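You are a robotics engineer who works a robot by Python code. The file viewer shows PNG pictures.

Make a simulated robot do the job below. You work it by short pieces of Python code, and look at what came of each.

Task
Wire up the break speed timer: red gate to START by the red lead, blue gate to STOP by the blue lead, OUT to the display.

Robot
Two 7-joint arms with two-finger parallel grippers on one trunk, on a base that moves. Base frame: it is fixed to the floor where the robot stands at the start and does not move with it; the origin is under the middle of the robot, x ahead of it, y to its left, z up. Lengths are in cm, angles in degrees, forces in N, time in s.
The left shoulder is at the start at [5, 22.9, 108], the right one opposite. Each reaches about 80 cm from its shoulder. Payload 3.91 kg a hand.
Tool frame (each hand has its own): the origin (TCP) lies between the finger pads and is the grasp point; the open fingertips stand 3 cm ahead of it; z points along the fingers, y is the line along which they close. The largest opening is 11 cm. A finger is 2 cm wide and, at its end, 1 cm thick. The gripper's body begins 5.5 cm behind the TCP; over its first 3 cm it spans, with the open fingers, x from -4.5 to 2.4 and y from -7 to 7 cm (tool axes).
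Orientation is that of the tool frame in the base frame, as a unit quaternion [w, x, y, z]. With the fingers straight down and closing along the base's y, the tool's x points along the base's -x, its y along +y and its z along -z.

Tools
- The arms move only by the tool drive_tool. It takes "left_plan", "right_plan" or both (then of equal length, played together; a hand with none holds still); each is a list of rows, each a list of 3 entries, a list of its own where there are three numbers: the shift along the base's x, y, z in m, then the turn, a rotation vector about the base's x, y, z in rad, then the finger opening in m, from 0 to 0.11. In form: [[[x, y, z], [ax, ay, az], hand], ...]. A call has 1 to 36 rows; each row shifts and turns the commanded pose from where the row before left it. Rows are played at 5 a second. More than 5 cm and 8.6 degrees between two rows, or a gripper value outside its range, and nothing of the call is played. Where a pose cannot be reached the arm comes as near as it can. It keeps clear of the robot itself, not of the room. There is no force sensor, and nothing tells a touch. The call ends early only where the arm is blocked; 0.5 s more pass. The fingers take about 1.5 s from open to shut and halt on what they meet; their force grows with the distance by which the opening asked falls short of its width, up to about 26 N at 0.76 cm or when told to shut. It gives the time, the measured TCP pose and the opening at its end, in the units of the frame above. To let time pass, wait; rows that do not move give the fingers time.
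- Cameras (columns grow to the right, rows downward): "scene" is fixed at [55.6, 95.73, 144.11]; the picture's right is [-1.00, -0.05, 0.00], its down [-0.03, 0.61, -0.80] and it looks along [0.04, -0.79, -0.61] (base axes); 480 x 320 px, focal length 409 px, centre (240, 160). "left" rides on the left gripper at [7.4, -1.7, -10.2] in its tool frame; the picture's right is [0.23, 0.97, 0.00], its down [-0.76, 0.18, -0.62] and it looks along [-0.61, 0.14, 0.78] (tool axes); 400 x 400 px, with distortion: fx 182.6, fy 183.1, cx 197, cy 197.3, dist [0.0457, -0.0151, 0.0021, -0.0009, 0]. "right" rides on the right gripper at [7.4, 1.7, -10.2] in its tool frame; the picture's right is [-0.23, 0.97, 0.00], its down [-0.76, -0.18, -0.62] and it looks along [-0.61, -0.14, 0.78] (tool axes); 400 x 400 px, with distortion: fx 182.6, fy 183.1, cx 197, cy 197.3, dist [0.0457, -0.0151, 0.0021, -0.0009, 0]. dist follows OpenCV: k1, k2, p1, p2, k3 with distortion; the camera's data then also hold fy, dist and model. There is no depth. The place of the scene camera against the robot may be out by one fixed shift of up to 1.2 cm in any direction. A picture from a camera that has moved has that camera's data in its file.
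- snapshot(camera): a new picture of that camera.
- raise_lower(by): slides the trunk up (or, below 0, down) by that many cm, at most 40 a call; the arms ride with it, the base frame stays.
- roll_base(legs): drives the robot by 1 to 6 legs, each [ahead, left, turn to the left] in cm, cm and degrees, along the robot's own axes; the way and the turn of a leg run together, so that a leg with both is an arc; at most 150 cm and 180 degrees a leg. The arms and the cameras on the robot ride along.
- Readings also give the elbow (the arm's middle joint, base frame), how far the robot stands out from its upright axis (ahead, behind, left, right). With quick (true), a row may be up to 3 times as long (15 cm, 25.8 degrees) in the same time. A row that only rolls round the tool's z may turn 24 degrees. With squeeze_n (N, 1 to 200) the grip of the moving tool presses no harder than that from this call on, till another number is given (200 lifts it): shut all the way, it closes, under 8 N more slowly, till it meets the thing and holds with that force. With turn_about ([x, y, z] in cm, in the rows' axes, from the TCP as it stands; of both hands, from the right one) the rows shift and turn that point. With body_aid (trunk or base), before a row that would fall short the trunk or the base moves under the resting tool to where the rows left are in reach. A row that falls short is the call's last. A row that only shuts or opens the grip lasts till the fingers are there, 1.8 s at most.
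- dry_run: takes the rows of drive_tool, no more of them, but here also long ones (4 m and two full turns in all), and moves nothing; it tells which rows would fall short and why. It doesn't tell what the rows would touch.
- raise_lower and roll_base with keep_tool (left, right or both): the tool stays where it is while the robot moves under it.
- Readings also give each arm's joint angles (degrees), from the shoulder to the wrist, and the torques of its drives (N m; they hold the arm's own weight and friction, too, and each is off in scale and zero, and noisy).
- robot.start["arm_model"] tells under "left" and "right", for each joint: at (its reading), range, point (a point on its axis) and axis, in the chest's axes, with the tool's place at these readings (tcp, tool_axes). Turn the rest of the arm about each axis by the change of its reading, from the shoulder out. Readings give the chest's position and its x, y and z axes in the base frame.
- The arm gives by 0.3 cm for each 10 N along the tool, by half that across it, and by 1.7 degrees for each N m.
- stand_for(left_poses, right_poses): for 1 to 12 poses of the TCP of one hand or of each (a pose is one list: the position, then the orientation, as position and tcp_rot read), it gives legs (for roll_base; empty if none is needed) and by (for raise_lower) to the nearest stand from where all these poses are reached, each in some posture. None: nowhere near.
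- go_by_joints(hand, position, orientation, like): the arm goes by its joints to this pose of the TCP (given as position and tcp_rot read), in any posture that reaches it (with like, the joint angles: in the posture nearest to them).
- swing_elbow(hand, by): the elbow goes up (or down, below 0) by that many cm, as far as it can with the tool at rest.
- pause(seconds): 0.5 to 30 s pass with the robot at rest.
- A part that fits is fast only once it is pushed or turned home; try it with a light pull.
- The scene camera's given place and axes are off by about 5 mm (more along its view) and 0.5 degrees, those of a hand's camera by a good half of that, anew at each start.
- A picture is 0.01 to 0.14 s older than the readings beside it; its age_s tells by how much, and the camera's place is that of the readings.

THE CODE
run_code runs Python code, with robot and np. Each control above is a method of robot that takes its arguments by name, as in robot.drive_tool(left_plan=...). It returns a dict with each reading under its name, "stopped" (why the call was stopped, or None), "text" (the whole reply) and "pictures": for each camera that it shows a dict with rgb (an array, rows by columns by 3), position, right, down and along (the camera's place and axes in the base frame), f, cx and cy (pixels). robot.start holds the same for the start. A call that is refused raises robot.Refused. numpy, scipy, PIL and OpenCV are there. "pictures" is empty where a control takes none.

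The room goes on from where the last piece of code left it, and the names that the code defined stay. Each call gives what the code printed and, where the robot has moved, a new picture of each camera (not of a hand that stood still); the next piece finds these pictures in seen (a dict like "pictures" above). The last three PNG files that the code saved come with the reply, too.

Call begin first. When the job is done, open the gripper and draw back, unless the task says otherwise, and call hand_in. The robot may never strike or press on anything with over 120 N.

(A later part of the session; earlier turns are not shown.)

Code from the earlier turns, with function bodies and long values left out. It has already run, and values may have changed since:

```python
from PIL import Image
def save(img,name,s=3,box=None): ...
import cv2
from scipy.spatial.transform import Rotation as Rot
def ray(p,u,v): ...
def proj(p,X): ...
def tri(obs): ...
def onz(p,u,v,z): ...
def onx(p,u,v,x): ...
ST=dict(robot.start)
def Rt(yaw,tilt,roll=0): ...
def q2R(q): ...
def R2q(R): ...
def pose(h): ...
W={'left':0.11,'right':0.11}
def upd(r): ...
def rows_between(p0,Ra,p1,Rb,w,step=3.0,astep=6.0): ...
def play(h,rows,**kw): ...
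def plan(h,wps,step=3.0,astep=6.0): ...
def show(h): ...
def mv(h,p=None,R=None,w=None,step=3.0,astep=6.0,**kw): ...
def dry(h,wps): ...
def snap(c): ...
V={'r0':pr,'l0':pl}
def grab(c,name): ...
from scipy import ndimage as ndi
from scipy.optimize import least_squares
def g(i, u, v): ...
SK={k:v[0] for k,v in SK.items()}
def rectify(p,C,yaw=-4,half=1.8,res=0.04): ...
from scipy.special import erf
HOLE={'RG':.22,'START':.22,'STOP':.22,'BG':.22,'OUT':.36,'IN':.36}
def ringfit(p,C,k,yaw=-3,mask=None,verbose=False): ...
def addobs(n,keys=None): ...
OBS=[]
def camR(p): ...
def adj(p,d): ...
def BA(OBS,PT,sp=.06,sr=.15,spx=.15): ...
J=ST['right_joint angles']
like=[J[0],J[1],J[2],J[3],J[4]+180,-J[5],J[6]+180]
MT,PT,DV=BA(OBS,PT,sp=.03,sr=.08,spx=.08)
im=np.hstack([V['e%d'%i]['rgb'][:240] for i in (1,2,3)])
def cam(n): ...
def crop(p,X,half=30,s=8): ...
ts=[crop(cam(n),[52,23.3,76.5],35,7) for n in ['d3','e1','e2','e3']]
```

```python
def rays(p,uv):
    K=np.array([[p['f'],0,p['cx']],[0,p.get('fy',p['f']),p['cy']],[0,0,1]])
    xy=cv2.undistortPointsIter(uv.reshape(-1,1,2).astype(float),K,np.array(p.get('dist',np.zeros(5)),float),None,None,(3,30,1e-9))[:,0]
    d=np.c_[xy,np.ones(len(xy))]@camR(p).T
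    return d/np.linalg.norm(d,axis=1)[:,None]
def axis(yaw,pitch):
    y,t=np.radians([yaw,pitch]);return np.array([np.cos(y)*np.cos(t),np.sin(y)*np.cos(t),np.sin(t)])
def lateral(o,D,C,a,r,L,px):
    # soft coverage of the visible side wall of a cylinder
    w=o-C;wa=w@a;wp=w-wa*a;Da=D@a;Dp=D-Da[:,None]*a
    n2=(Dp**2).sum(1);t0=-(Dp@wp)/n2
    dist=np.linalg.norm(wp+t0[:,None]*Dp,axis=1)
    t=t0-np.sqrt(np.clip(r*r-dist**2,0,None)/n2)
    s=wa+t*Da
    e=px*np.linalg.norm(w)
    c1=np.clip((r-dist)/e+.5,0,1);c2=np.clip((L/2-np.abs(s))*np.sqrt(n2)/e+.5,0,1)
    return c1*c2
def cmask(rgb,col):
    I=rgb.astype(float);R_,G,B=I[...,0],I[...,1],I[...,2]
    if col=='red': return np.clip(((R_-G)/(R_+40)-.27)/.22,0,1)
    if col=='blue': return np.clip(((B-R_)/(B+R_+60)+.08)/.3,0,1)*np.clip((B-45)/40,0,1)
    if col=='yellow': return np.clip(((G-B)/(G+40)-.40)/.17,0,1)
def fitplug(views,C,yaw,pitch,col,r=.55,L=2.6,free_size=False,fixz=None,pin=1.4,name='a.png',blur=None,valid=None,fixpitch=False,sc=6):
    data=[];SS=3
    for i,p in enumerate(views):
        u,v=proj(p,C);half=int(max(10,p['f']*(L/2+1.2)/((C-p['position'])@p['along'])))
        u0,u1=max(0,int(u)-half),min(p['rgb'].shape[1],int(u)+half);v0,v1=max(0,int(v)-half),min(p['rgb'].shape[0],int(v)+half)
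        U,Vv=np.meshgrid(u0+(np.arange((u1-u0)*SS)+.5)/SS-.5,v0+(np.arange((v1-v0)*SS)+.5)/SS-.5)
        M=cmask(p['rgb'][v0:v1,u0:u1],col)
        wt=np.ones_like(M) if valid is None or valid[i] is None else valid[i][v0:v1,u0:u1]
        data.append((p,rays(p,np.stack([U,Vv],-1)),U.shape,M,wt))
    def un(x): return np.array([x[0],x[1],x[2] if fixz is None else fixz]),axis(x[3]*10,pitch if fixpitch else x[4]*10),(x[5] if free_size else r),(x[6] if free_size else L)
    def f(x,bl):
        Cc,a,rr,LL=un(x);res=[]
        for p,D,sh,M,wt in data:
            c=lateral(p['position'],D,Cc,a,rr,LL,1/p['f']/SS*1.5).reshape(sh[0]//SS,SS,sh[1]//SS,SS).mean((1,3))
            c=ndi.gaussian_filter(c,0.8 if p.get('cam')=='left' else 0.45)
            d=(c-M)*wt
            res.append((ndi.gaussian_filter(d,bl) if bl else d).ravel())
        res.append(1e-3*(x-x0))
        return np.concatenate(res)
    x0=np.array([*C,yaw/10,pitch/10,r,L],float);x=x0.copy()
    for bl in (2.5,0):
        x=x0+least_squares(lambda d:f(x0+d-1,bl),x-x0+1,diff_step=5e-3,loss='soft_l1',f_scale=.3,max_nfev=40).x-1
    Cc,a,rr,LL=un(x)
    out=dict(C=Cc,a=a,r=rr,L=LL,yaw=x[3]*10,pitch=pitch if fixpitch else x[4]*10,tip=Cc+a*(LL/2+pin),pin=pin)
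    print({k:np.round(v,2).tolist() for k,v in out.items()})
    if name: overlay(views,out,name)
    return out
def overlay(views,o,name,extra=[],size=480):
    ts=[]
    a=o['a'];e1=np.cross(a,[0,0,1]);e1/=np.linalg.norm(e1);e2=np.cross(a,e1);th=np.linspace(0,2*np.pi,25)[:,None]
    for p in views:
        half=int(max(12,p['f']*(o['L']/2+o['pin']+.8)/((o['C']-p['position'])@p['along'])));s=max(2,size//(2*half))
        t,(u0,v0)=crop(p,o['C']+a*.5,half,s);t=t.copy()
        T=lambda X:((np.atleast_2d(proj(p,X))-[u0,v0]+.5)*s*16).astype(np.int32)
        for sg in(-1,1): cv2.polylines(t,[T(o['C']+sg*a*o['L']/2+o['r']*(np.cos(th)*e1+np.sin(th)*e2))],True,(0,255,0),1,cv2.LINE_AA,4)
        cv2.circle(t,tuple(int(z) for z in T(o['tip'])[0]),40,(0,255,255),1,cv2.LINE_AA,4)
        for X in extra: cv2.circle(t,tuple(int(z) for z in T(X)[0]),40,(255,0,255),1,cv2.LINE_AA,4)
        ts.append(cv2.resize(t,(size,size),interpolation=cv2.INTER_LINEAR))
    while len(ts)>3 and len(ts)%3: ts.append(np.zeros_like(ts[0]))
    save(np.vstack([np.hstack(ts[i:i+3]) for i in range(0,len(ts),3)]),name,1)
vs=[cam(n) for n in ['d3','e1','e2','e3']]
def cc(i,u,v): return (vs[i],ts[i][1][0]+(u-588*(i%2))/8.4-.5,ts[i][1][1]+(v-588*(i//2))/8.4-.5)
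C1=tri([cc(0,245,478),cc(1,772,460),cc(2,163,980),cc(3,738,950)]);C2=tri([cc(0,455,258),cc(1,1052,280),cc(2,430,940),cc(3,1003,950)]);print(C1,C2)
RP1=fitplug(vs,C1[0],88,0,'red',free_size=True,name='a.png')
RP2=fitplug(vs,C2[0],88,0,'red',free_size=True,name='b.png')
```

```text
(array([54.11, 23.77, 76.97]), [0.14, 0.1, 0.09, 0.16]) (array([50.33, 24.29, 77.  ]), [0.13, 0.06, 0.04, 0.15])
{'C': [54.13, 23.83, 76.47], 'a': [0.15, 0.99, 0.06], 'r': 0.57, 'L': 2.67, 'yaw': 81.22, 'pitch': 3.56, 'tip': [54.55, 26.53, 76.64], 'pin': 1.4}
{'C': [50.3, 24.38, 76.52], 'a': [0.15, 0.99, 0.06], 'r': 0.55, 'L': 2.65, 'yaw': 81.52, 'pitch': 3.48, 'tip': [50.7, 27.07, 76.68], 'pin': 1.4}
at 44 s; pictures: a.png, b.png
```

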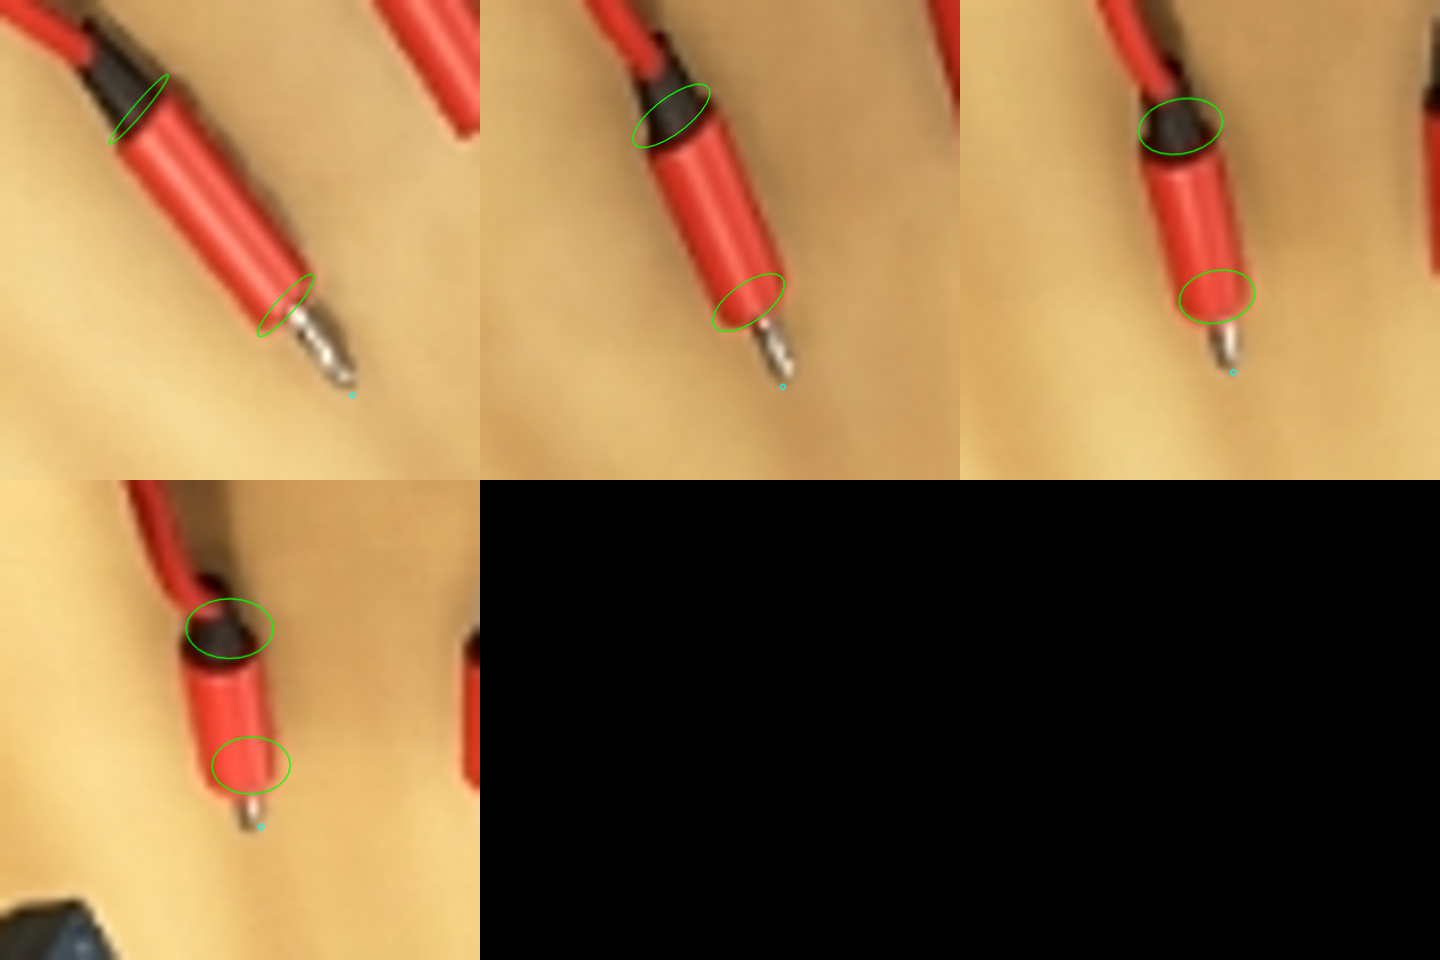

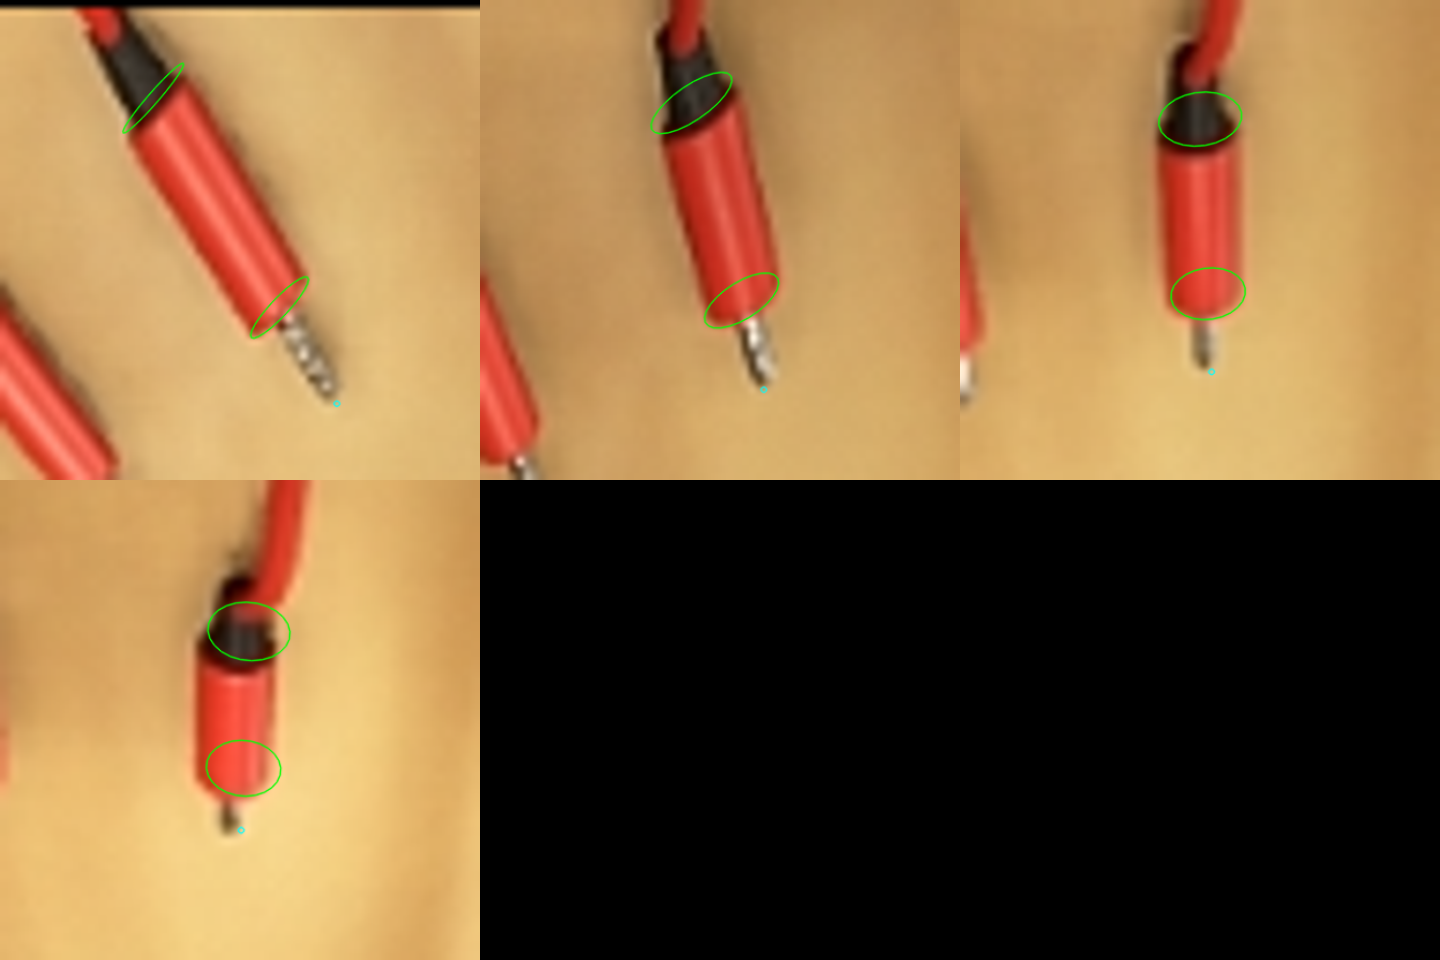

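```python
def cmask(rgb,col):
    I=rgb.astype(float);R_,G,B=I[...,0],I[...,1],I[...,2]
    if col=='red': return np.clip(((R_-G)/(R_+40)-.29)/.22,0,1)*np.clip((R_-70)/90,0,1)
    if col=='blue': return np.clip(((B-R_)/(B+R_+60)+.08)/.3,0,1)*np.clip((B-50)/60,0,1)
    if col=='yellow': return np.clip(((G-B)/(G+40)-.40)/.17,0,1)
ns=[n for n in V if V[n].get('cam')=='right']
T=np.array([V[n]['R'].T@(V[n]['position']-V[n]['tcp']) for n in ns])
Rs=Rot.from_matrix([V[n]['R'].T@camR(V[n]) for n in ns]);Rm=Rs.mean()
print(T.mean(0),T.std(0));print(np.round(Rm.as_matrix(),4).tolist(),np.degrees((Rs*Rm.inv()).as_rotvec()).std(0))
# TCP position from camera
tc=np.array([camR(V[n]).T@(V[n]['tcp']-V[n]['position']) for n in ns]);print(tc.mean(0),tc.std(0))
NOM={'right':(tc.mean(0),Rm.as_matrix())}
Mi=np.diag([1,-1,1.]);Mc=np.diag([-1,1,1.])
NOM['left']=(Mc@tc.mean(0),Mi@Rm.as_matrix()@Mc)
def toolpose(p):
    t,Rm_=NOM[p['cam']];Rc=camR(p);return p['position']+Rc@t,Rc@Rm_.T
p=cam('e3');t,R=toolpose(V['e3'])
im=cv2.resize(p['rgb'],None,fx=5,fy=5,interpolation=cv2.INTER_CUBIC)
for sy in(-1,1):
    for y in (5.49,6.49):
        for x in(-1,1):
            u=(proj(p,t+R@[x,sy*y,3])+.5)*5;cv2.circle(im,(int(u[0]),int(u[1])),3,(0,255,0),-1)
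save(im,'a.png',1,(400,600,1700,1200))
RP1=fitplug(vs[:3],C1[0],83,0,'red',free_size=True,name=None,fixpitch=True)
RP2=fitplug(vs[:3],C2[0],83,0,'red',free_size=True,name=None,fixpitch=True)
```

```text
[  7.42   1.77 -10.35] [0.07 0.08 0.08]
[[-0.2268, -0.762, -0.6066], [0.9739, -0.1773, -0.1414], [0.0002, -0.6229, 0.7823]] [0.09 0.08 0.08]
[-0.04 -0.48 12.84] [0.08 0.08 0.07]
{'C': [54.08, 23.82, 76.58], 'a': [0.15, 0.99, 0.0], 'r': 0.55, 'L': 2.61, 'yaw': 81.3, 'pitch': 0, 'tip': [54.49, 26.49, 76.58], 'pin': 1.4}
{'C': [50.27, 24.37, 76.64], 'a': [0.15, 0.99, 0.0], 'r': 0.54, 'L': 2.58, 'yaw': 81.23, 'pitch': 0, 'tip': [50.68, 27.03, 76.64], 'pin': 1.4}
at 44 s; pictures: a.png
```

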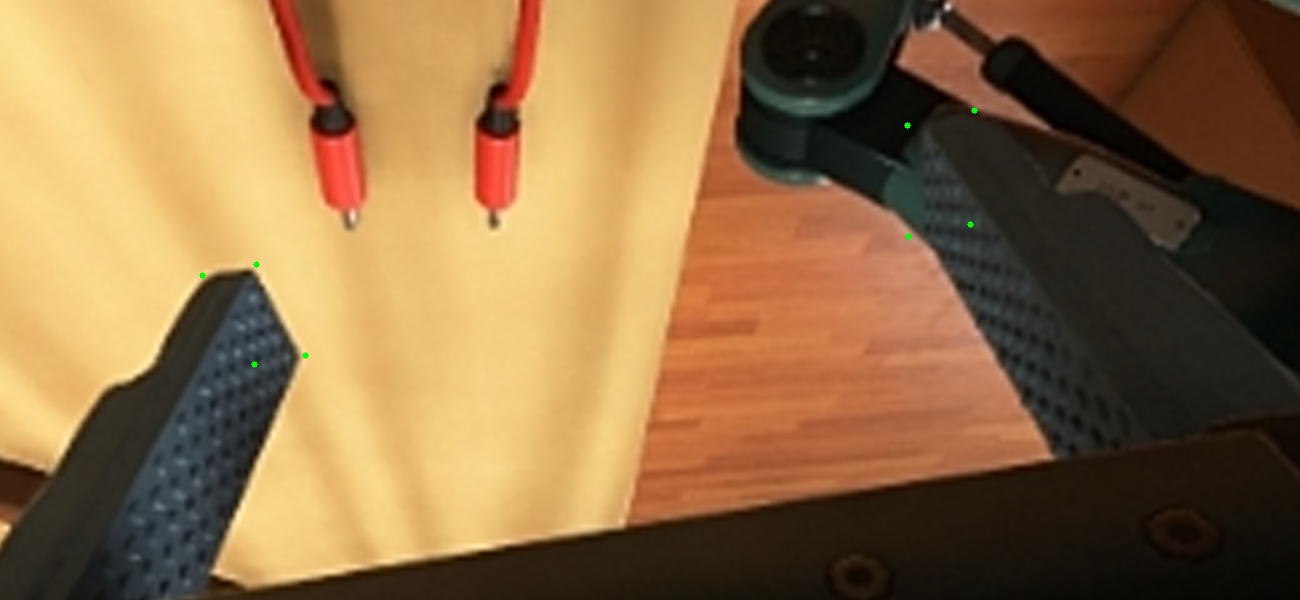

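```python
J=ST['left_joint angles']
like=[J[0],J[1],J[2],J[3],J[4]+180,-J[5],10]
r=upd(robot.go_by_joints(hand='left',position=[60,75,105],orientation=R2q(Rt(-20,30)),like=like));show('left')
posesL=[([66,58,95],Rt(-15,35)),([70,52,93],Rt(-50,35)),([66,44,93],Rt(-10,45)),([70,42,94],Rt(-60,25)),([68,60,92],Rt(-45,45)),([66,52,96],Rt(10,15))]
dry('left',posesL)
```

```text
left [ 60.11  74.95 104.93] z [ 0.47 -0.17 -0.87] y [0.34 0.94 0.  ] w 11.01 J [85.6, 68.6, -58.1, 112.2, 87.2, -88.8, 22.6] elb [31.01, 95.67, 108.07] t 49.3
every row is in reach
at 49 s; pictures: scene, left
```

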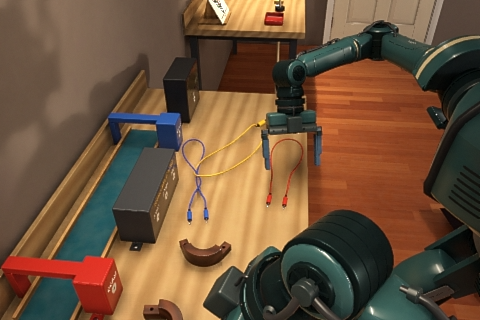

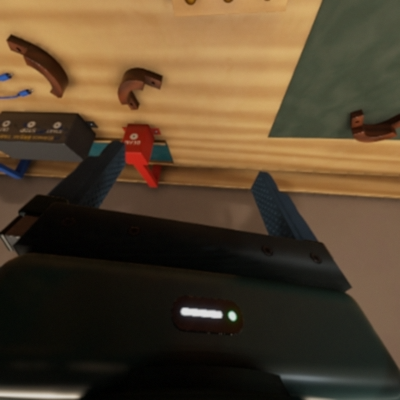

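```python
for i,(p,R) in enumerate(posesL):
    mv('left',p,R); grab('left','f%d'%i)
n0=len(OBS)
for i in range(6):
    n='f%d'%i
    for k in SK:
        o=ringfit(V[n],PT[k],k)
        if o: OBS.append((n,k,o[0],.15))
print([(o[0],o[1]) for o in OBS[n0:]])
MT,PT,DV=BA(OBS,PT,sp=.05,sr=.08,spx=.08)
im=np.vstack([np.hstack([V['f%d'%(3*j+i)]['rgb'][:240] for i in range(3)]) for j in range(2)])
save(im,'a.png',1.4)
```

```text
left [65.97 58.16 95.03] z [ 0.55 -0.15 -0.82] y [ 0.26  0.96 -0.  ] w 11.01 J [77.0, 41.6, -68.9, 110.4, 58.3, -81.8, 49.4] elb [41.95, 86.84, 103.15] t 51.5
left [70.08 51.88 93.03] z [ 0.38 -0.44 -0.82] y [0.76 0.65 0.01] w 11.01 J [76.2, 33.2, -69.2, 91.4, 75.1, -68.3, 5.3] elb [44.18, 82.94, 102.25] t 53.8
left [65.83 43.9  93.1 ] z [ 0.7  -0.13 -0.71] y [ 0.17  0.98 -0.01] w 11.01 J [75.0, 18.0, -76.0, 104.4, 35.6, -87.0, 69.8] elb [47.07, 75.2, 100.3] t 55.6
left [70.05 42.14 94.08] z [ 0.21 -0.37 -0.91] y [ 0.87  0.49 -0.  ] w 11.01 J [82.2, 12.7, -70.7, 72.4, 79.0, -79.1, -3.8] elb [48.62, 72.71, 104.0] t 57.9
left [67.92 60.06 91.95] z [ 0.5  -0.49 -0.71] y [0.7  0.71 0.01] w 11.01 J [63.9, 50.1, -61.1, 104.3, 72.5, -56.9, 4.2] elb [37.54, 90.34, 99.89] t 59.7
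left [66.06 51.98 95.8 ] z [ 0.26  0.04 -0.97] y [-0.18  0.98 -0.01] w 11.01 J [84.1, 20.1, -69.6, 88.0, 68.6, -103.6, 72.1] elb [47.78, 76.18, 104.92] t 62.4
[('f0', 'START'), ('f0', 'STOP'), ('f1', 'START'), ('f1', 'STOP'), ('f2', 'START'), ('f2', 'STOP'), ('f2', 'OUT'), ('f4', 'RG'), ('f4', 'START'), ('f4', 'OUT'), ('f5', 'START')]
mount [[ 0.07 -0.01 -0.48 -0.12  0.09  0.03]
 [ 0.3   0.06 -0.38 -0.18 -0.05  0.23]] sd [0.05 0.08 0.05 0.07 0.07 0.06 0.11 0.13 0.12 0.2  0.17 0.12]
rms px/sig 0.3255946129249849 D rms [0.03 0.05 0.03 0.06 0.07 0.09]
BG [79.44  2.01 80.53] [0.06 0.05 0.09]
IN [ 78.19 -18.03  80.49] [0.1  0.08 0.1 ]
OUT [77.58 20.7  80.55] [0.04 0.05 0.08]
RG [82.54 52.93 80.59] [0.07 0.06 0.09]
START [78.45 34.68 80.55] [0.04 0.05 0.08]
STOP [78.   27.68 80.56] [0.04 0.05 0.08]
at 62 s; pictures: scene, left, a.png
```

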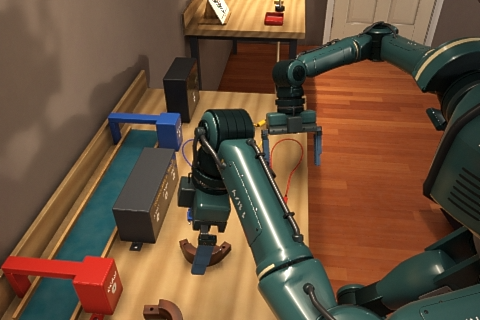

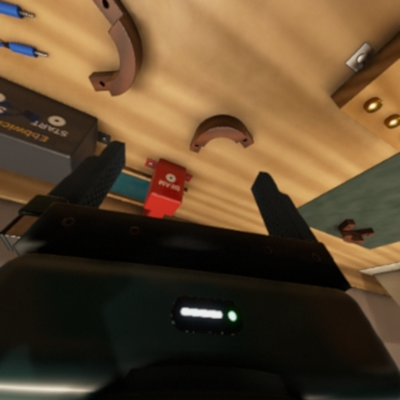

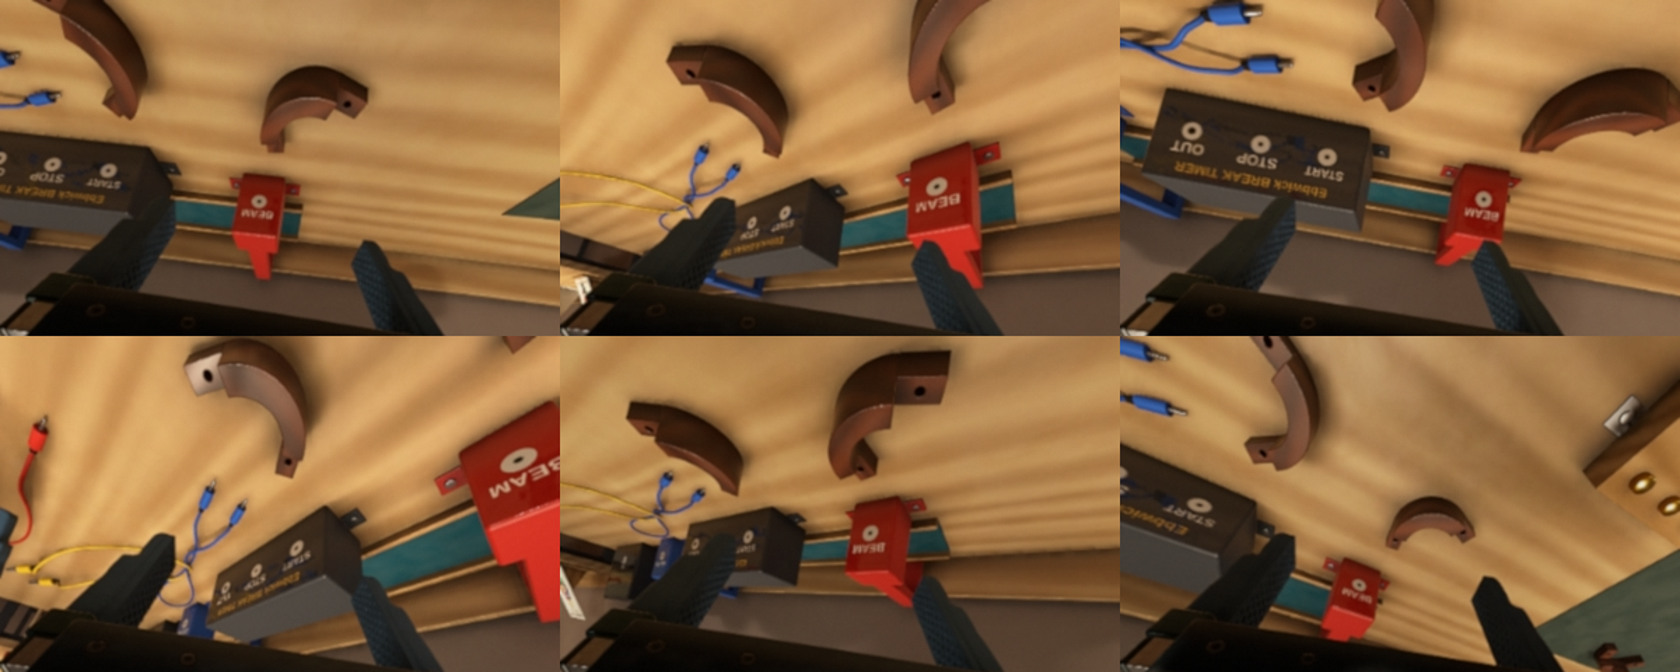

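```python
YAW=-3.5
mv('left',[62,62,100],Rt(-40,25))
def grasp_pose(P,tilt=20,fwd=1.15,clear=.12,zt=76.0):
    t=np.radians(tilt);a=axis(P['yaw'],0)
    p=P['C']-a*fwd;p[2]=zt+clear+3*np.cos(t)+np.sin(t)
    return p,Rt(P['yaw'],tilt)
gp,gR=grasp_pose(RP1);print(gp)
dry('right',[(gp+[0,0,3],gR),(gp,gR),(gp+[0,0,8],gR),([68,33,90],Rt(YAW,20)),([76.5,34.7,83.3],Rt(YAW,20))])
mv('right',gp+[0,0,2],gR,w=0.026)
play('right',[[[0,0,0],[0,0,0],.026]]*3);show('right')
grab('right','g0');print(toolpose(V['g0'])[0])
G=fitplug([cam('g0')],RP1['C'],RP1['yaw'],0,'red',fixz=76.55,fixpitch=True)
save(V['g0']['rgb'],'b.png',6,(120,100,280,240))
```

```text
left [ 62.06  62.02 100.11] z [ 0.33 -0.27 -0.91] y [0.64 0.77 0.  ] w 11.01 J [79.4, 47.3, -57.7, 108.0, 82.5, -91.5, 16.8] elb [39.77, 89.03, 104.4] t 64.6
[53.91 22.68 79.28]
every row is in reach
right [53.87 22.74 81.41] z [ 0.04  0.34 -0.94] y [-0.99  0.15  0.01] w 2.62 J [58.8, 63.1, -68.5, 114.4, 86.1, -73.0, -34.2] elb [31.7, -5.08, 99.77] t 65.9
right [53.87 22.74 81.43] z [ 0.05  0.34 -0.94] y [-0.99  0.15  0.  ] w 2.62 J [58.8, 63.2, -68.5, 114.5, 86.1, -73.0, -34.2] elb [31.7, -5.08, 99.77] t 66.6
[53.85 22.76 81.37]
{'C': [54.15, 23.86, 76.55], 'a': [0.15, 0.99, 0.0], 'r': 0.55, 'L': 2.6, 'yaw': 81.32, 'pitch': 0, 'tip': [54.56, 26.53, 76.55], 'pin': 1.4}
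at 67 s; pictures: scene, right, left, a.png, b.png
```

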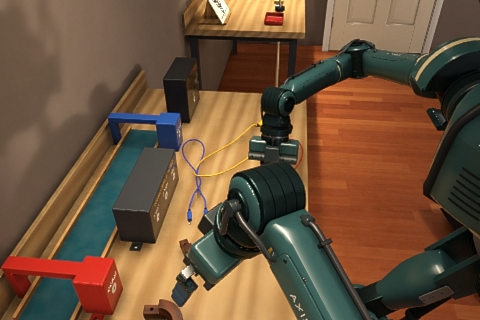

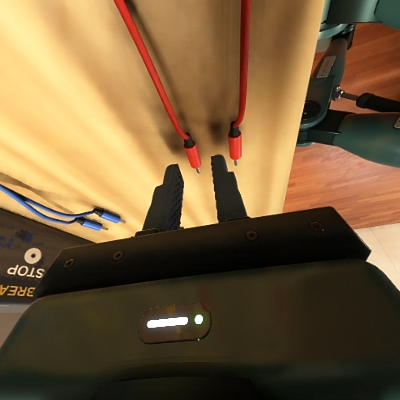

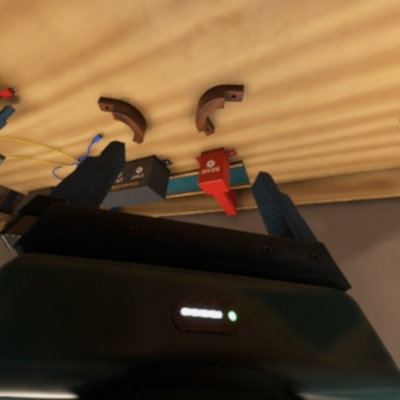

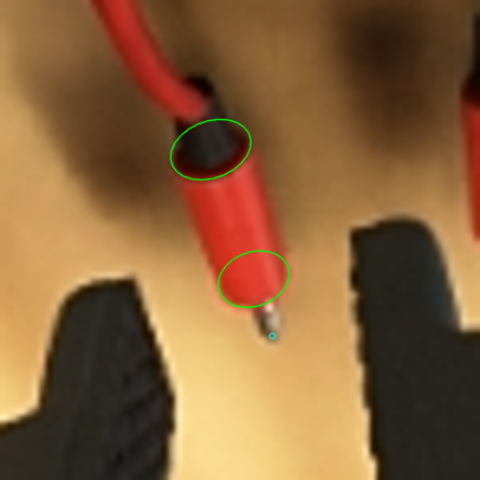

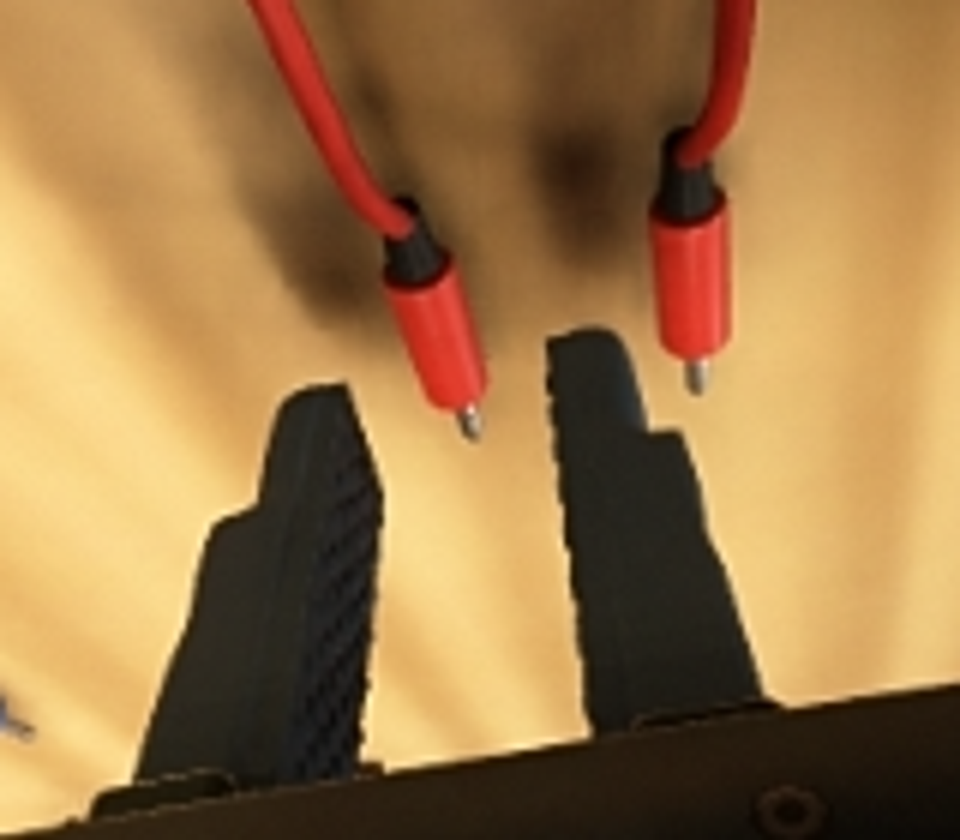

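```python
def camtool(n):
    p=dict(cam(n));t,R=toolpose(V[n]);p['position']=R.T@(p['position']-t)
    for k in('right','down','along'):p[k]=R.T@p[k]
    return p
CT=camtool('g0');print(CT['position'])
def sh(p,d): q=dict(p);q['position']=p['position']-np.array(d);return q
print(tri([(sh(CT,[0,-1.31,0]),177,163.3),(sh(CT,[0,-5.485,0]),129.7,173.5)]))
print(tri([(sh(CT,[0,1.31,0]),210.7,155.8),(sh(CT,[0,5.485,0]),264.5,144.2)]))
print(tri([(sh(CT,[0,-1.31,0]),183.3,182),(sh(CT,[0,-5.485,0]),139.5,190.5)]))
def rel(h,d,rv=(0,0,0),n=1,**kw):
    r=play(h,[[(np.array(d,float)/100/n).tolist(),(np.radians(rv)/n).tolist(),W[h]]]*n,**kw);return r
def rep(h,r=None):
    s=''
    if r and h in r['pictures']:
        p=dict(r['pictures'][h]);p['cam']=h;s=toolpose(p)[0]
    print(np.array(ST[h+'_position']),s,np.array(ST[h+'_joint torques']),ST[h+'_width'])
rep('right')
r=rel('right',[.08,0,-1.5],n=2);rep('right',r)
for i in range(5):
    r=rel('right',[0,0,-.12]);rep('right',r)
grab('right','g1');save(V['g1']['rgb'],'b.png',6,(120,100,280,240))
```

```text
[  7.71   1.91 -10.72]
(array([1.06, 0.01, 2.72]), [0.01, 0.01])
(array([1.06, 0.2 , 2.8 ]), [0.0, 0.0])
(array([-0.9 , -0.02,  2.87]), [0.0, 0.0])
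[53.87 22.74 81.43]  [ 7.92  2.49  5.97  1.9   0.13  0.4  -0.06] 2.62
[53.77 22.71 79.82]  [ 8.28  1.44  6.14  1.43  0.14  0.38 -0.13] 2.62
[53.88 22.68 79.78]  [ 7.33  1.76  5.83  1.83  0.16  0.46 -0.07] 2.62
[53.99 22.7  79.58]  [ 7.5   1.63  5.87  1.59  0.09  0.47 -0.1 ] 2.62
[53.98 22.64 79.46]  [ 7.48  1.7   5.89  1.87  0.08  0.51 -0.1 ] 2.62
[53.95 22.72 79.29]  [ 7.1   1.68  5.69  1.51  0.09  0.51 -0.12] 2.62
[53.98 22.57 79.35]  [ 7.4   1.77  5.76  1.8   0.08  0.51 -0.12] 2.62
at 70 s; pictures: scene, right, b.png
```

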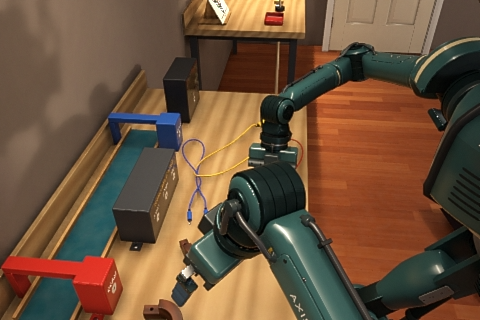

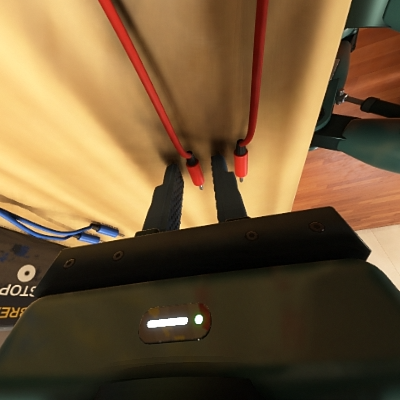

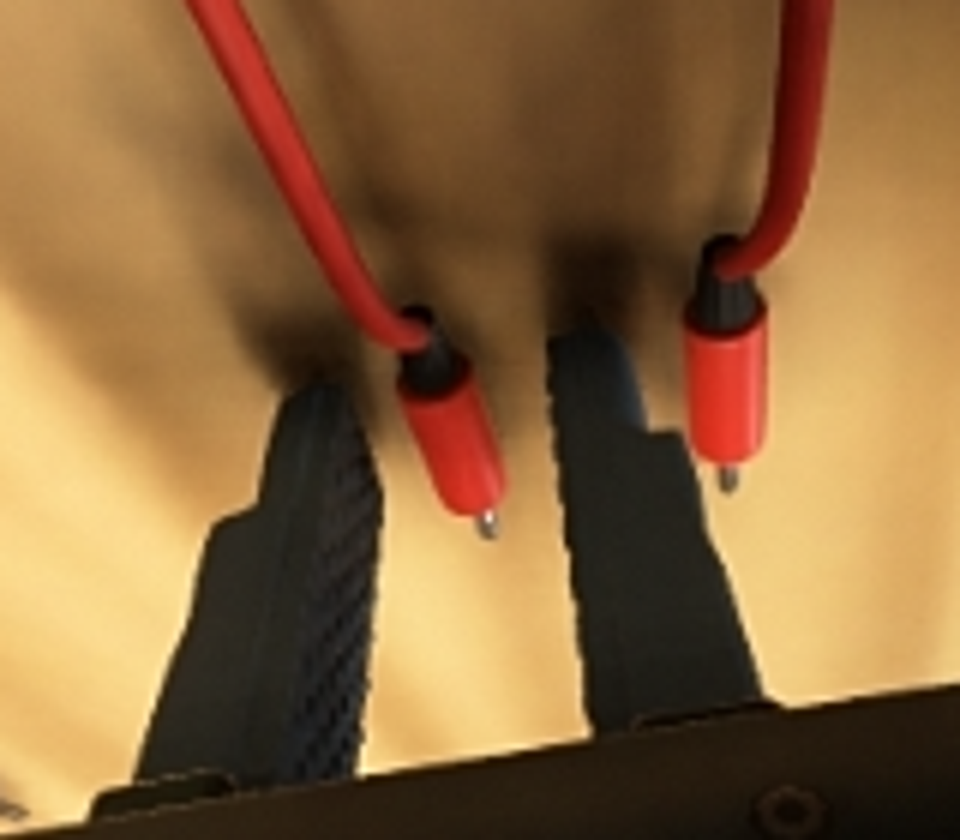

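```python
t0=np.array(ST['right_joint torques'])
for i in range(5):
    r=rel('right',[0,0,-.1]);rep('right')
    t=np.array(ST['right_joint torques'])
    if abs(t[5]-t0[5])>.13 or abs(t[0]-t0[0])>1.0: print('touch');break
grab('right','g2');print(toolpose(V['g2'])[0]);save(V['g2']['rgb'],'b.png',6,(120,100,280,240))
```

```text
[53.96 22.62 79.1 ]  [ 7.18  2.36  5.76  2.03  0.12  0.42 -0.06] 2.62
[53.96 22.62 79.1 ]  [ 6.81  2.21  5.37  1.58 -0.02  0.43 -0.11] 2.62
[53.96 22.62 79.1 ]  [ 6.25  2.04  4.91  1.41 -0.11  0.44 -0.1 ] 2.61
touch
[53.89 22.64 78.96]
at 71 s; pictures: scene, b.png
```

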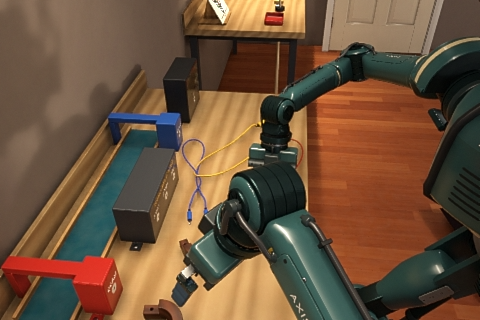

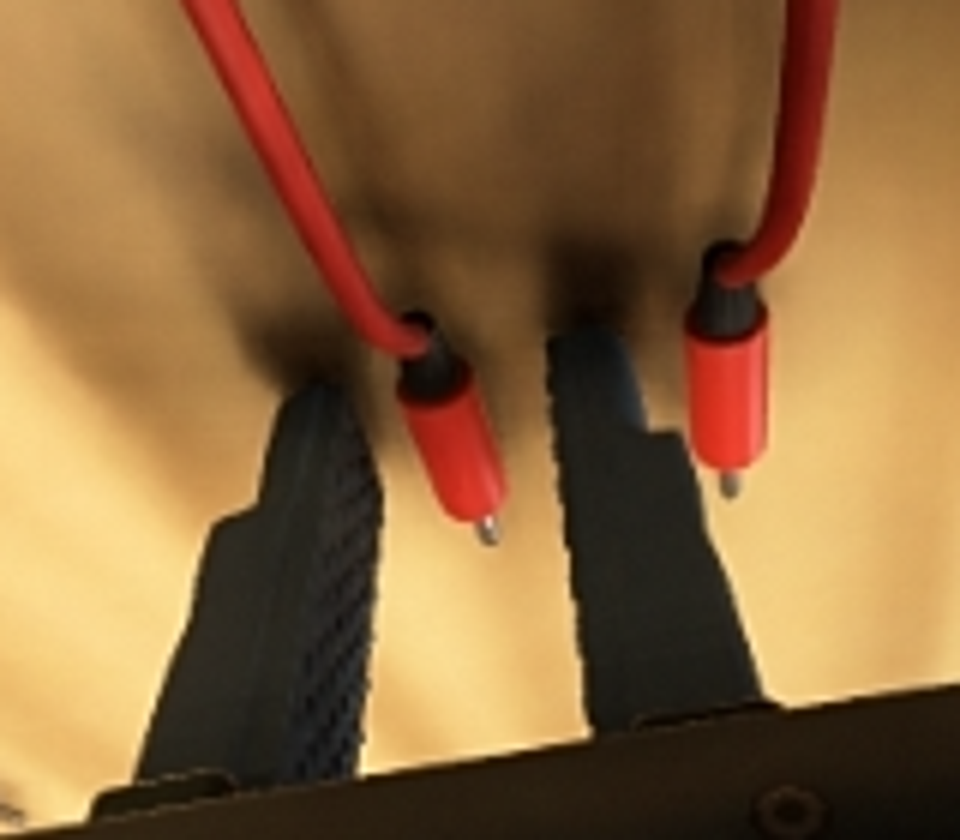

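```python
rel('right',[0,0,.25]);rep('right')
def grip(h,w,**kw):
    W[h]=w;r=play(h,[[[0,0,0],[0,0,0],w]]*1,**kw);r=play(h,[[[0,0,0],[0,0,0],w]]*2);rep(h)
grip('right',0.0,squeeze_n=8)
grab('right','g3')
grip('right',0.0,squeeze_n=200)
grab('right','g4')
rel('right',[0,0,4],n=4);rep('right')
grab('right','g5')
save(np.hstack([V[n]['rgb'][125:215,150:240] for n in('g3','g4','g5')]),'b.png',6)
```

```text
[53.96 22.62 79.1 ]  [ 7.97  2.06  6.09  1.86  0.18  0.2  -0.04] 2.61
[53.95 22.67 79.11]  [ 7.73  2.17  6.01  2.1   0.15  0.38 -0.1 ] 1.02
[53.95 22.67 79.11]  [ 7.75  1.99  6.09  2.14  0.22  0.37 -0.12] 1.01
[53.91 22.66 83.19]  [ 8.06  1.42  6.09  1.17  0.18  0.46 -0.13] 1.01
at 76 s; pictures: scene, right, b.png
```

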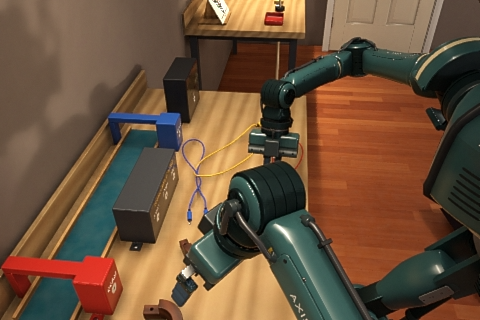

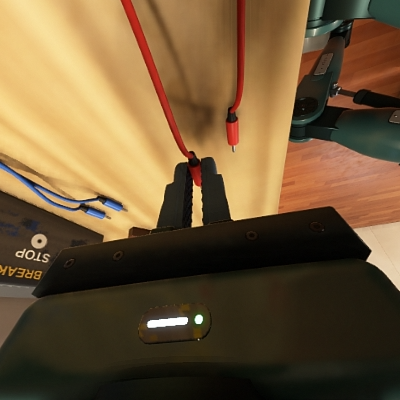

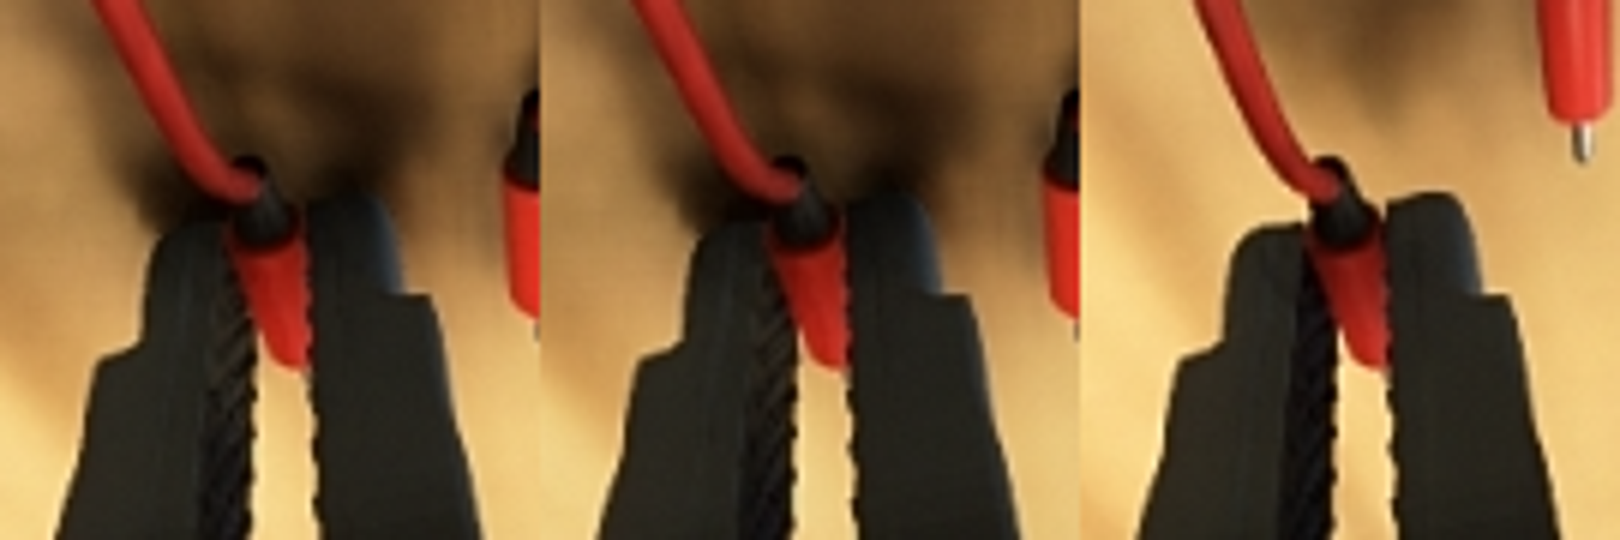

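```python
G=fitplug([cam('g2')],RP1['C'],RP1['yaw'],0,'red',fixz=76.53,fixpitch=True,name=None)
t,R=toolpose(V['g2']);Ct=R.T@(G['C']-t);at=R.T@G['a'];print(Ct,at)
G=fitplug([cam('g1')],RP1['C'],RP1['yaw'],0,'red',fixz=76.53,fixpitch=True,name=None)
t,R=toolpose(V['g1']);print(R.T@(G['C']-t),R.T@G['a'],t)
HELD=dict(C=np.array([Ct[0],0.1,Ct[2]]),a=np.array([-np.cos(np.radians(20)),0,np.sin(np.radians(20))]),L=2.6,r=.54,pin=1.35)
def target(k,gap,tilt=20,H=None):
    H=H or HELD;R=Rt(YAW,tilt);tip=H['C']+H['a']*(H['L']/2+H['pin'])
    return PT[k]-axis(YAW,0)*gap-R@tip,R
tp,tR=target('START',1.0);print(tp)
wps=[([56,24,90],Rt(70,20)),([66,33,90],Rt(10,20)),(tp+[-2,0,3],tR)]
dry('right',wps+[(tp,tR)])
play('right',plan('right',wps,2,5));show('right')
```

```text
{'C': [54.05, 23.55, 76.53], 'a': [0.16, 0.99, 0.0], 'r': 0.55, 'L': 2.6, 'yaw': 81.04, 'pitch': 0, 'tip': [54.47, 26.22, 76.53], 'pin': 1.4}
[-0.05 -0.03  2.6 ] [-0.94 -0.    0.34]
{'C': [54.16, 23.69, 76.53], 'a': [0.15, 0.99, 0.0], 'r': 0.55, 'L': 2.6, 'yaw': 81.13, 'pitch': 0, 'tip': [54.57, 26.36, 76.53], 'pin': 1.4}
[-0.04 -0.03  2.72] [-0.94 -0.    0.34] [54.   22.74 79.08]
[73.86 34.86 82.98]
every row is in reach
right [71.88 34.73 85.98] z [ 0.34 -0.02 -0.94] y [ 0.06  1.   -0.  ] w 1.01 J [74.0, 21.8, -72.3, 79.8, 56.3, -87.7, 56.8] elb [46.5, 12.11, 100.12] t 80.6
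at 81 s; pictures: scene, right
```

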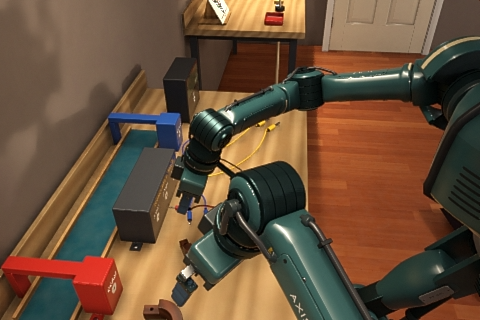

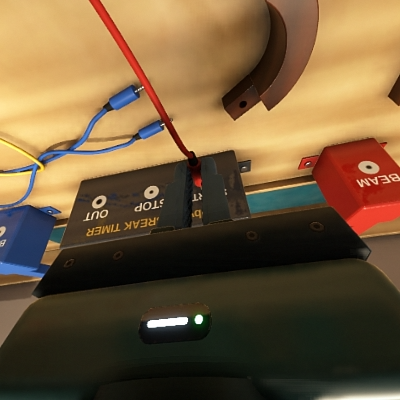

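```python
def ringfit(p,C,k,yaw=-3.5,mask=None,verbose=False):
    a=np.radians(yaw);C=np.array(C,float);C0=C.copy()
    if (C-p['position'])@p['along']<3: return None
    for it in range(2):
        t,X,uv=rectify(p,C,yaw)
        if uv[45,45].min()<8 or uv[45,45].max()>392: return None
        I=t[...,1].astype(float) if k!='BG' else t[...,0].astype(float)
        s=np.arange(-1.8,1.8+1e-6,0.04);A,B=np.meshgrid(s,s)
        m=np.hypot(A,B)<(1.4 if it==0 else 1.2)
        if mask is not None: m&=mask(A,B)
        def f(q):
            r=np.hypot(A[m]-q[0],B[m]-q[1])
            o=.5*(1-erf((r-q[2])/q[4]));h=.5*(1-erf((r-q[3])/q[4]))
            return q[5]+(q[6]-q[5])*o+(q[7]-q[6])*h-I[m]
        r=least_squares(f,[0,0,.95,HOLE[k],.12,50,190,30],loss='soft_l1',f_scale=8,max_nfev=60)
        q=r.x
        C=C+q[0]*np.array([np.sin(a),-np.cos(a),0])+q[1]*np.array([0,0,-1.])
    rms=np.sqrt(np.mean(r.fun**2))
    if verbose: print(k,q,rms)
    left=p.get('cam')=='left'
    ok=abs(q[2]-.95)<(.12 if left else .06) and q[6]-q[5]>40 and rms<.12*(q[6]-q[5]) and (left or abs(q[3]-HOLE[k])<.1) and np.linalg.norm(C-C0)<.8
    return (proj(p,C),q,rms,C) if ok else None
def locate(n,keys=None,verbose=True):
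    p=cam(n);ob=[]
    for k in keys or SK:
        o=ringfit(p,PT[k],k)
        if o: ob.append((k,o[0],o[3]-PT[k]))
    if verbose: print(n,[(k,np.round(d,2).tolist()) for k,_,d in ob])
    if not ob: return p
    def f(d):
        c=adj(p,d);return np.concatenate([((np.atleast_2d(proj(c,[PT[k] for k,_,_ in ob]))-[o[1] for o in ob])/(.12 if p['cam']=='right' else .2)).ravel(),d/np.array([.08]*3+[.12]*3)])
    r=least_squares(f,np.zeros(6),loss='soft_l1',f_scale=2)
    if verbose: print('  corr',r.x,'res',r.fun[:-6])
    return adj(p,r.x)
def tool_from(p):   # p: corrected camera
    c=camtool('g0');Rc=camR(p);R=Rc@camR(c).T
    return p['position']-R@c['position'],R
def held_world(p,H=None):
    H=H or HELD;t,R=tool_from(p);o=dict(H);o['C']=t+R@H['C'];o['a']=R@H['a'];o['tip']=o['C']+o['a']*(H['L']/2+H['pin']);return o
RS=Rot.from_euler('z',YAW,degrees=True).as_matrix()
def err(o,k):
    d=RS.T@(o['tip']-PT[k]);a=RS.T@o['a']
    print(k,'tip rel (depth,left,up)',d,'yaw/pitch',np.degrees([np.arctan2(a[1],a[0]),np.arcsin(a[2])]));return d
mv('right',tp,tR,step=1.5)
lp,lR=[72,50,88],Rt(-70,42)
dry('left',[([70,56,94],Rt(-60,35)),(lp,lR)])
play('left',plan('left',[([70,56,94],Rt(-60,35)),(lp,lR)],2,5));show('left')
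grab('right','h0');grab('left','h0l')
pR=locate('h0',['STOP','OUT','RG','BG']);pL=locate('h0l')
o=held_world(pR);err(o,'START');overlay([pR,pL],o,'a.png',[PT['START']],size=640)
```

```text
right [73.89 34.84 82.89] z [ 0.34 -0.02 -0.94] y [ 0.06  1.   -0.  ] w 1.01 J [72.2, 18.7, -73.2, 72.0, 54.3, -83.0, 54.0] elb [46.26, 13.7, 98.86] t 85.1
every row is in reach
left [71.87 49.87 88.01] z [ 0.23 -0.63 -0.74] y [ 0.94  0.34 -0.  ] w 11.01 J [66.2, 27.1, -60.2, 77.1, 85.5, -65.0, -30.9] elb [44.64, 79.88, 96.89] t 88.4
h0 [('STOP', [-0.01, -0.13, 0.19]), ('OUT', [-0.01, -0.14, 0.19])]
  corr [ 0.09 -0.15  0.05  0.09  0.09  0.02] res [ 0.02 -0.19  0.13 -0.03]
h0l [('RG', [-0.0, -0.07, -0.1]), ('START', [-0.01, -0.1, -0.12])]
  corr [ 0.03  0.06 -0.05 -0.05  0.02  0.01] res [ 0.23  0.04 -0.27  0.22]
START tip rel (depth,left,up) [-1.    0.03 -0.03] yaw/pitch [-0.14 -0.06]
at 90 s; pictures: scene, right, left, a.png
```

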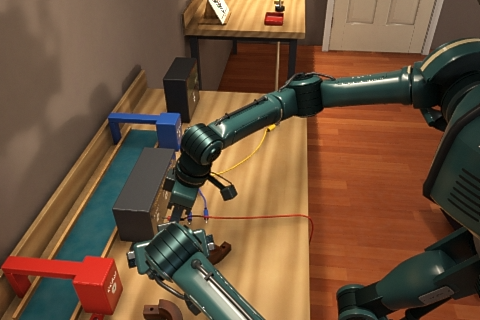

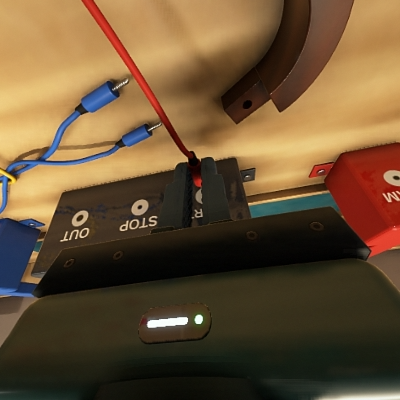

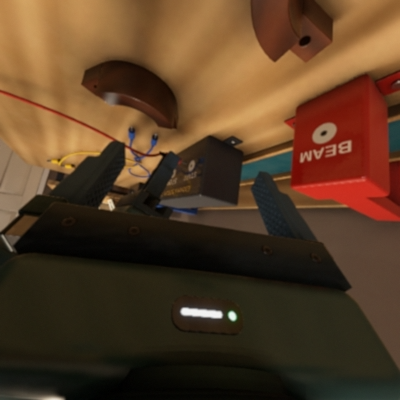

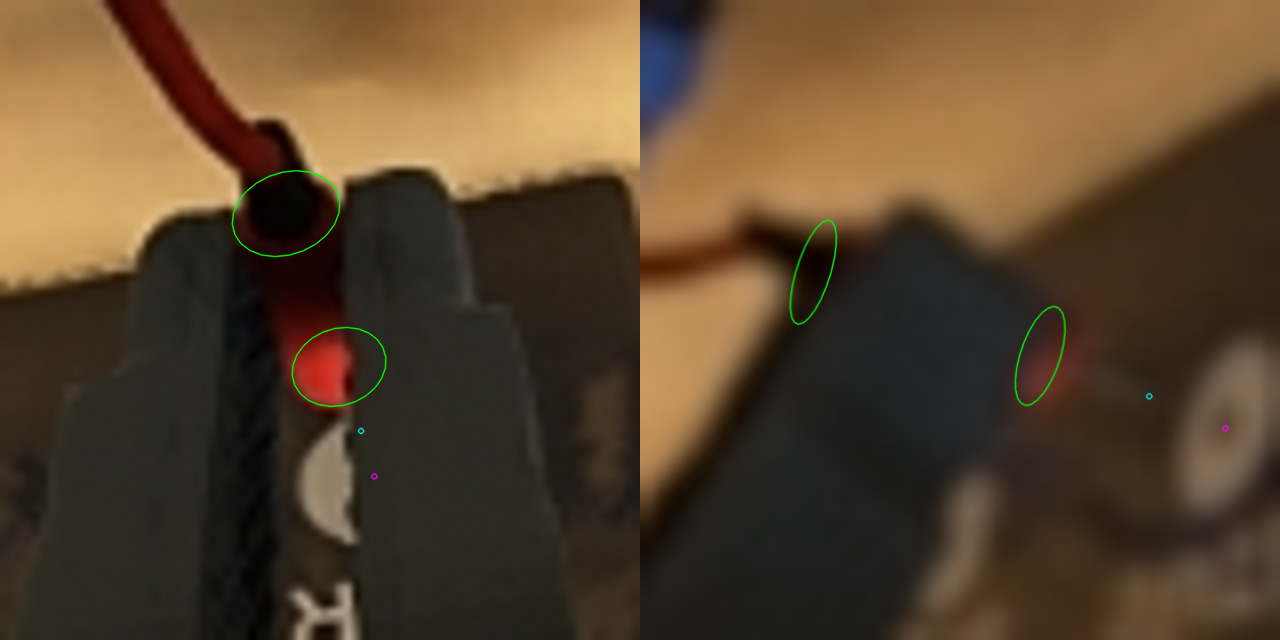

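```python
s=grab('scene','s1');save(s['rgb'],'a.png',6,(170,150,380,320))
q=dict(pL);q['rgb']=np.clip((pL['rgb']/255.)**.7*420,0,255).astype(np.uint8);overlay([q],o,'b.png',[PT['START']],size=800)
save(V['h0l']['rgb'][::-1,::-1],'c.png',4,(200,180,400,400))
```

```text
at 93 s; pictures: a.png, b.png, c.png
```

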